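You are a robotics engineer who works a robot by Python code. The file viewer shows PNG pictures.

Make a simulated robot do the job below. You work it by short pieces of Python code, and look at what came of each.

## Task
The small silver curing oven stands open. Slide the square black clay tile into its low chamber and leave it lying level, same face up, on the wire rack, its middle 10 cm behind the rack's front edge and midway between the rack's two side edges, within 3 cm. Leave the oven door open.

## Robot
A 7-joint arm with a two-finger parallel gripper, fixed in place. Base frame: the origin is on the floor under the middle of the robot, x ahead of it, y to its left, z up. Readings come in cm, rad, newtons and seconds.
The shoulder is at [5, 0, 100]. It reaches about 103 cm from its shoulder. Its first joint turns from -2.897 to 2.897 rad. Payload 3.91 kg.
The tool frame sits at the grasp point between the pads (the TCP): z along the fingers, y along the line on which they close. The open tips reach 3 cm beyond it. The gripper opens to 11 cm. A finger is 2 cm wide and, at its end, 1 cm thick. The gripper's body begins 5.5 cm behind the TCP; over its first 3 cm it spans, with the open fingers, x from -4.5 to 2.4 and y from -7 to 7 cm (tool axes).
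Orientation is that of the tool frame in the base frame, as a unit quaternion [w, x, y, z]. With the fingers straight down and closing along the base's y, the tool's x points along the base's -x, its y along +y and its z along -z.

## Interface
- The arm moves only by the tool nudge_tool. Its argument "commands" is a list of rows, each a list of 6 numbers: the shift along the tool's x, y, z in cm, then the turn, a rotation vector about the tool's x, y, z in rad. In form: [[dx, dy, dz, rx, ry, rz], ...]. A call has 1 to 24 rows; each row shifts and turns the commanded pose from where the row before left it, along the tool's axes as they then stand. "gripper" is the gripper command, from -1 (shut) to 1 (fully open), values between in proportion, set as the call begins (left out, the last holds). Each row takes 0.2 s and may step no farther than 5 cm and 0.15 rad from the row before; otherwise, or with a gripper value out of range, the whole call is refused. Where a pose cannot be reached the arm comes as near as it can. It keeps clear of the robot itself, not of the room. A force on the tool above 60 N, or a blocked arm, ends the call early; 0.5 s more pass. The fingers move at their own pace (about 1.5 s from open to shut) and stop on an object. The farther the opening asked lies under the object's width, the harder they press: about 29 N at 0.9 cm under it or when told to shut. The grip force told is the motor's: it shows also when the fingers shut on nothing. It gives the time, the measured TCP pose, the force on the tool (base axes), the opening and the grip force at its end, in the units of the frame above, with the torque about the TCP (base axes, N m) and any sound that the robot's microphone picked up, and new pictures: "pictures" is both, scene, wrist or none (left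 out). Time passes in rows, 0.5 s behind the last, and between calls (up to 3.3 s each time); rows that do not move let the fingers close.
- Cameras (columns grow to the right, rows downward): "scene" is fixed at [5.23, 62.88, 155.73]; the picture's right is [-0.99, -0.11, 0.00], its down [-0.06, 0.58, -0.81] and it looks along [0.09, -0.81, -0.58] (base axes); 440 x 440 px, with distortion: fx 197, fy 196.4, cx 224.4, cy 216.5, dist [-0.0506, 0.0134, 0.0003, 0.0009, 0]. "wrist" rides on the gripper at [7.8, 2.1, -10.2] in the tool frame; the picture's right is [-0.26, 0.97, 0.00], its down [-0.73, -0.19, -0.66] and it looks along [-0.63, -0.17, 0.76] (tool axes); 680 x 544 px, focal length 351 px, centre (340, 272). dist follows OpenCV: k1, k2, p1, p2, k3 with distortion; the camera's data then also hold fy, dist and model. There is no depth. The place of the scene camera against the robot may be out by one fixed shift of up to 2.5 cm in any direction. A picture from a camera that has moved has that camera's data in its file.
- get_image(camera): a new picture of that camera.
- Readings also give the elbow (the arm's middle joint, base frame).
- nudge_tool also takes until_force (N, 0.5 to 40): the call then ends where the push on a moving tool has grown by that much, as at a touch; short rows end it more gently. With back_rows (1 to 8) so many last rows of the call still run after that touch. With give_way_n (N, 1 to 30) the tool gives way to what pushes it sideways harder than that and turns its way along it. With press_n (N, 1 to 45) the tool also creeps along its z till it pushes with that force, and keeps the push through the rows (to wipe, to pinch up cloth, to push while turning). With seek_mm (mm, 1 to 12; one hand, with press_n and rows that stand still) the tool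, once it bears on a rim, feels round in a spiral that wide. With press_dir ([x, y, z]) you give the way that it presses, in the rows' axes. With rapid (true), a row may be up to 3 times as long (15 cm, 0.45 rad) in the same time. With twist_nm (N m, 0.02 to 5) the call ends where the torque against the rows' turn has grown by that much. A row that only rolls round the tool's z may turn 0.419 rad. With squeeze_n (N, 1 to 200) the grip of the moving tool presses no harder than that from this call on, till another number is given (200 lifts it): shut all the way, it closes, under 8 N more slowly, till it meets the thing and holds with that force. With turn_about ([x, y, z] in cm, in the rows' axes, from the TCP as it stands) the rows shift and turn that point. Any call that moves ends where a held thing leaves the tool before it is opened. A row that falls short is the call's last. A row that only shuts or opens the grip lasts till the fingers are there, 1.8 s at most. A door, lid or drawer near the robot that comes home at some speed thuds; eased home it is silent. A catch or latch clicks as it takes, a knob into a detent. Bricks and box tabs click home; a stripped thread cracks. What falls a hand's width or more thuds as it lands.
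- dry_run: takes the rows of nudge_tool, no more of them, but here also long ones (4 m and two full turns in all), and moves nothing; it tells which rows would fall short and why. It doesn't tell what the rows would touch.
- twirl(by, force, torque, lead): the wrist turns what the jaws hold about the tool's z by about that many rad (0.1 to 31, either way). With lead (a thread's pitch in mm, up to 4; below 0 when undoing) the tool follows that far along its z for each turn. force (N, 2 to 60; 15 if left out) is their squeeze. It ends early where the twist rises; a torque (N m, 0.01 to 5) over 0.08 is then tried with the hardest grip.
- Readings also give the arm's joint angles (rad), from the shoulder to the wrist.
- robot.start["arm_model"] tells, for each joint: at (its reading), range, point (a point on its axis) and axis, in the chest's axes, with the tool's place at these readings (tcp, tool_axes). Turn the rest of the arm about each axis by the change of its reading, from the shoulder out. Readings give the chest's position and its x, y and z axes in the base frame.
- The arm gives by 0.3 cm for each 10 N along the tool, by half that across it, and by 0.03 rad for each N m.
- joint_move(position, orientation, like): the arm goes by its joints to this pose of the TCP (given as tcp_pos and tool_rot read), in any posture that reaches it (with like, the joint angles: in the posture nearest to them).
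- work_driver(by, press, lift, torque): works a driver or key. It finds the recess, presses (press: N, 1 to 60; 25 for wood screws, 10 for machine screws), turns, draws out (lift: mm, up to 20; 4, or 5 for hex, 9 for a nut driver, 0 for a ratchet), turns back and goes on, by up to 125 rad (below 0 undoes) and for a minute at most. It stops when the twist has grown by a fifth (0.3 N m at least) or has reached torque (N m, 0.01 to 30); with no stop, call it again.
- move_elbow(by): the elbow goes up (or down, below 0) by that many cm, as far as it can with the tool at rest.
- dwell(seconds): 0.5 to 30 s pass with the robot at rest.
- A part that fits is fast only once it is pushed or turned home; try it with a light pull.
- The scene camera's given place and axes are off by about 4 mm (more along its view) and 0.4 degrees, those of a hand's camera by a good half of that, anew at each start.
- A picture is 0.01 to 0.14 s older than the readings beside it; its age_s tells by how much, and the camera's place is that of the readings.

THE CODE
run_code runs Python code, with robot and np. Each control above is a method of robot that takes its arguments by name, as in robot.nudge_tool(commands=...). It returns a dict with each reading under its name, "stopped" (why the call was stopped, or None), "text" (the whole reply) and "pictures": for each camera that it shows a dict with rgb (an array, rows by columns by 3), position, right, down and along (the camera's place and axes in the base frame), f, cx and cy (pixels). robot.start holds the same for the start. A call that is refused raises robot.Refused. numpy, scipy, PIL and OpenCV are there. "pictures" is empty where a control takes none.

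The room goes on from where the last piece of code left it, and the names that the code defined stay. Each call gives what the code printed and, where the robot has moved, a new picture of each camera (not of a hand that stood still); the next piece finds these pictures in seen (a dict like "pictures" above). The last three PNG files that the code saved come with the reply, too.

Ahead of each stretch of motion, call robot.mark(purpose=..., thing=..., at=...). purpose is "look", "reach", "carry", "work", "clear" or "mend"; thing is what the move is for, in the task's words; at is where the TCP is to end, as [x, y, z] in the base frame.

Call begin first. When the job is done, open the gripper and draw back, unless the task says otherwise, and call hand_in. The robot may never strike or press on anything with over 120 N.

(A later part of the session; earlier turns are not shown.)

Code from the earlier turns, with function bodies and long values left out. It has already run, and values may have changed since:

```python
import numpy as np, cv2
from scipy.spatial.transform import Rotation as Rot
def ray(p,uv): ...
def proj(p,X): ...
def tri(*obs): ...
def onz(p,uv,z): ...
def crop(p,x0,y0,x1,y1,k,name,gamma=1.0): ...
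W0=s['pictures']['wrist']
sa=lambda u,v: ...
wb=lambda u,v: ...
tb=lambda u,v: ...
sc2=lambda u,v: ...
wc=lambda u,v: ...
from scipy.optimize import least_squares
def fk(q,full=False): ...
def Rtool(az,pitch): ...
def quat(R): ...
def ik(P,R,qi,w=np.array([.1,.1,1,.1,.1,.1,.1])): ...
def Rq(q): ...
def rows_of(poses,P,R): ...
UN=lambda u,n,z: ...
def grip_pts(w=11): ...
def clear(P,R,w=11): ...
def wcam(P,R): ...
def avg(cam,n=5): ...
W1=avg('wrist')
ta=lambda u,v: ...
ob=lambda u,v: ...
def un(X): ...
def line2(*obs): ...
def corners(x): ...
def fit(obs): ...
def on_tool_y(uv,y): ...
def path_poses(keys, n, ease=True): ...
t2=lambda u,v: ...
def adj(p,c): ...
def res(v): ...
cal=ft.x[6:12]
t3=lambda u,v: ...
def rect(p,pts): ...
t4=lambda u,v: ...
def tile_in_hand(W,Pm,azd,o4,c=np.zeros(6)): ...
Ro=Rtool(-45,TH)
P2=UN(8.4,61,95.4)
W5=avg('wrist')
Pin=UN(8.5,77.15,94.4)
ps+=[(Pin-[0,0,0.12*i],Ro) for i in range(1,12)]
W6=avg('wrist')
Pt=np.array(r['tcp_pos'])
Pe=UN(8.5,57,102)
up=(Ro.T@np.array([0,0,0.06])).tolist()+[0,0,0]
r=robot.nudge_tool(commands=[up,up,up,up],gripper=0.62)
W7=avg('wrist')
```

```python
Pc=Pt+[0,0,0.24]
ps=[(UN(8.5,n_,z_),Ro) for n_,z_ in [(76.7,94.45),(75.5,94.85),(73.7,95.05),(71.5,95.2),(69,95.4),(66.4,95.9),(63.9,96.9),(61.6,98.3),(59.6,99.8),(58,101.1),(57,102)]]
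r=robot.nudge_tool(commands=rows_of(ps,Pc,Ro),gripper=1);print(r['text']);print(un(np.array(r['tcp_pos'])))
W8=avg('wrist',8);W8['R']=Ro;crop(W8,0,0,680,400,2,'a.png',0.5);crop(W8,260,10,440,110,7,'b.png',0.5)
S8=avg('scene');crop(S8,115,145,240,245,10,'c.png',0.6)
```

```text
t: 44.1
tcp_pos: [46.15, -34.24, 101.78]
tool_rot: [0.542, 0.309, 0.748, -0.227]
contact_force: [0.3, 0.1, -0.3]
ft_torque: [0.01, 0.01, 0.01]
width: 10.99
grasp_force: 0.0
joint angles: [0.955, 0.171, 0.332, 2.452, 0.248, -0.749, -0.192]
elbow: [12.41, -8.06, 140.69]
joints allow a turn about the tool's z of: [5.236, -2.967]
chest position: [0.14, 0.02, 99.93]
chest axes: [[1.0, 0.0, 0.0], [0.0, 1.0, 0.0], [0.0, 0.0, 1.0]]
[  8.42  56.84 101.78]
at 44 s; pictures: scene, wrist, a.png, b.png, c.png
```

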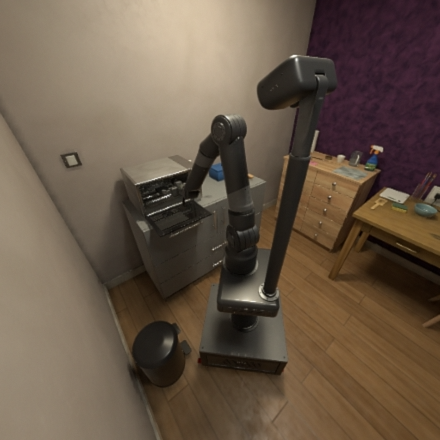

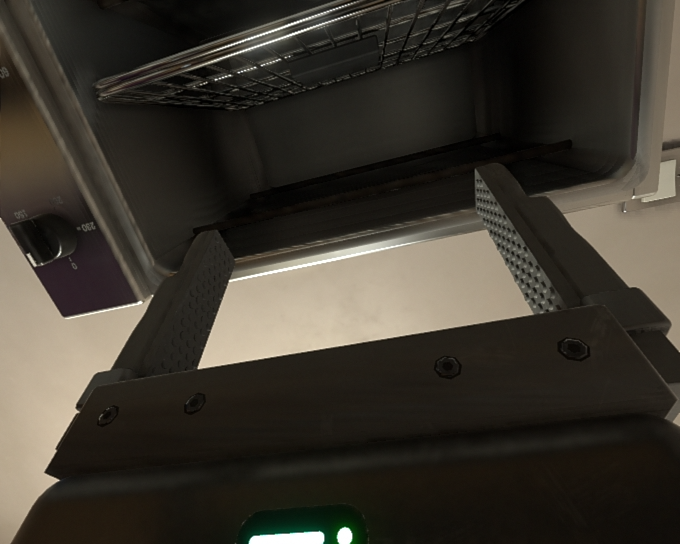

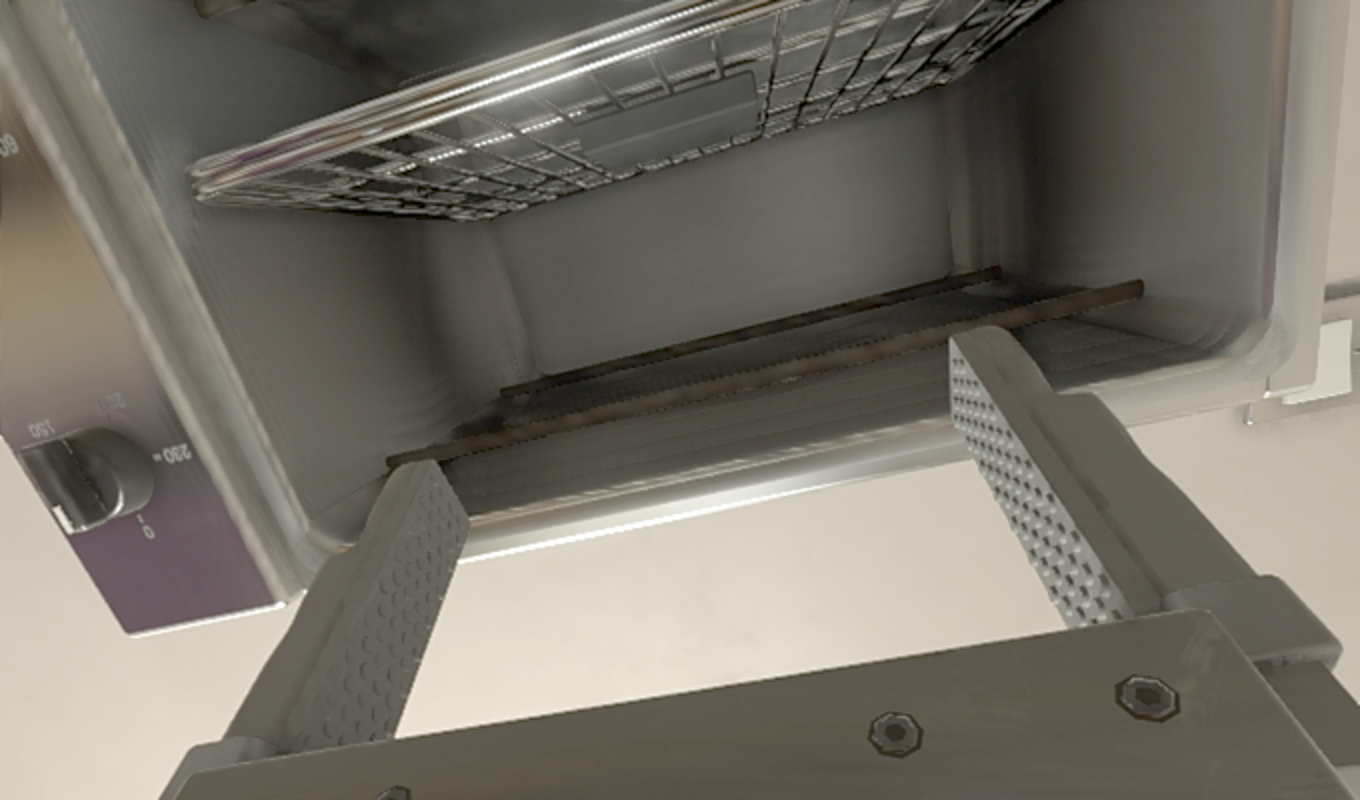

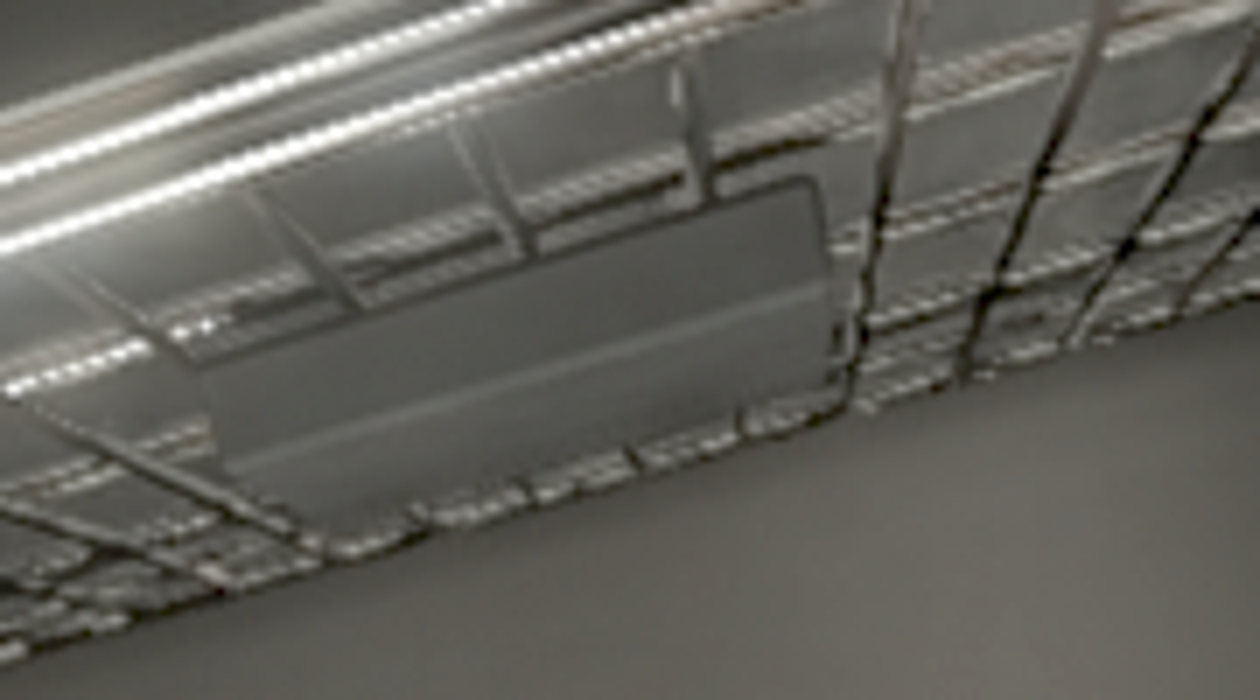

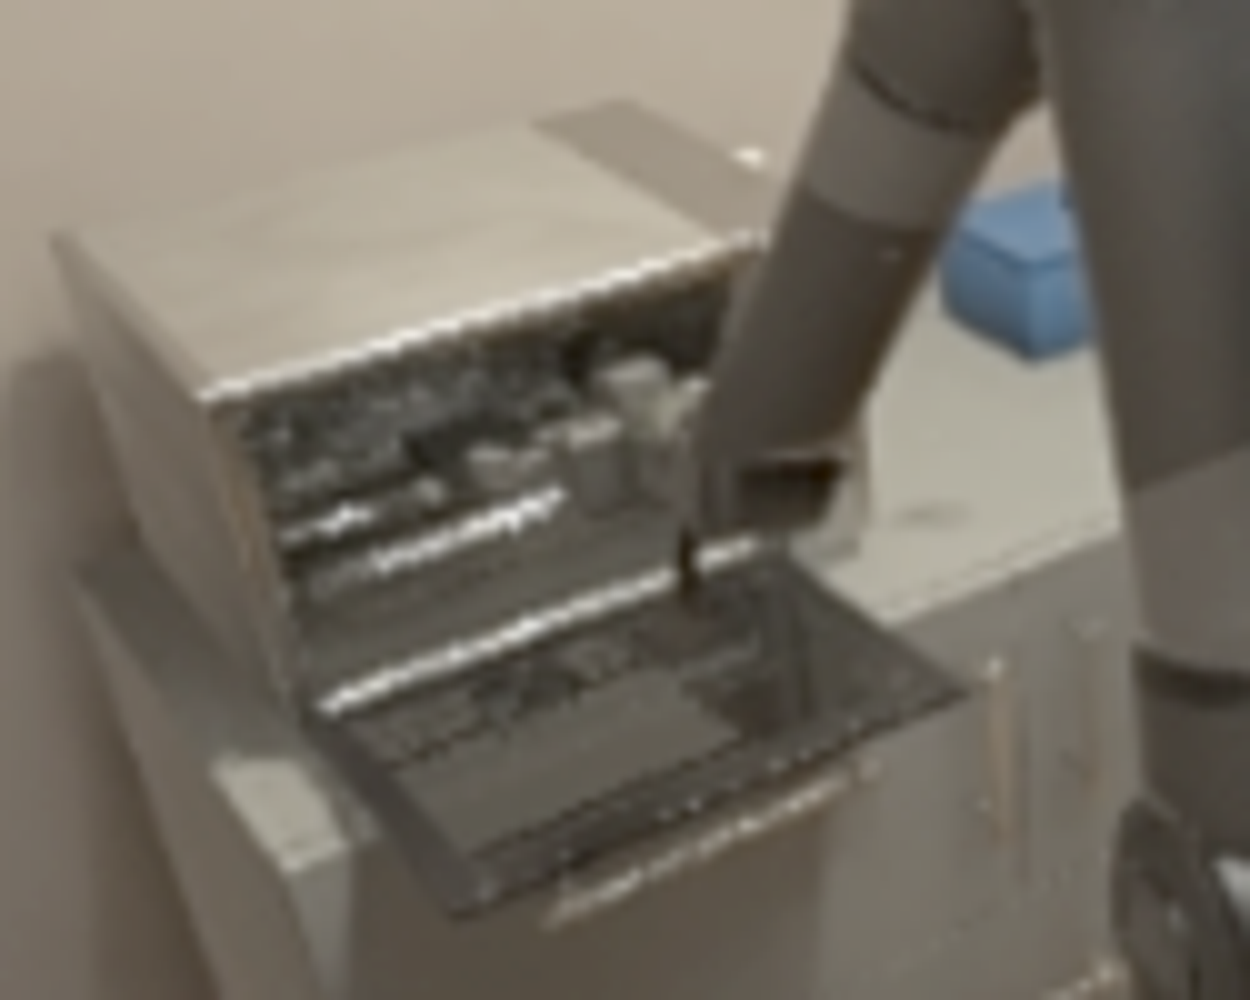

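```python
t8=lambda u,v:np.array((260+u/7,10+v/7))
o8=dict(nLb=(818,172),nRb=(195,365),nLt=(835,283),nRt=(222,468),fLt=(830,383),fRt=(322,548))
for c in (np.zeros(6),cal):
    def rs(v):
        C=corners([0,0,0,0,6.95,1.1]);Rr=Rot.from_euler('ZYX',v[3:6]).as_matrix()
        return np.concatenate([proj(adj(W8,c),v[:3]+Rr@C[k])[0]-t8(*uv) for k,uv in o8.items()])
    ft=least_squares(rs,np.r_[UN(8.5,79,92),-.78,0,0]);X=un(ft.x[:3]);print(X,np.degrees(ft.x[3:]),np.abs(ft.fun).max(),'behind front',X[1]-69.15,'off middle',X[0]-8.5)
```

```text
[ 8.47 78.98 92.21] [-45.24  -1.07  -0.54] 1.0646768537072688 behind front 9.829344635645938 off middle -0.029414559512527916
[ 8.21 78.85 91.98] [-45.53  -0.49  -0.4 ] 1.064676677889267 behind front 9.698393516088629 off middle -0.28683297393445173
at 44 s; pictures: none, as the robot has not moved
```

Request:
hand_in()

```text
Handed in.
```

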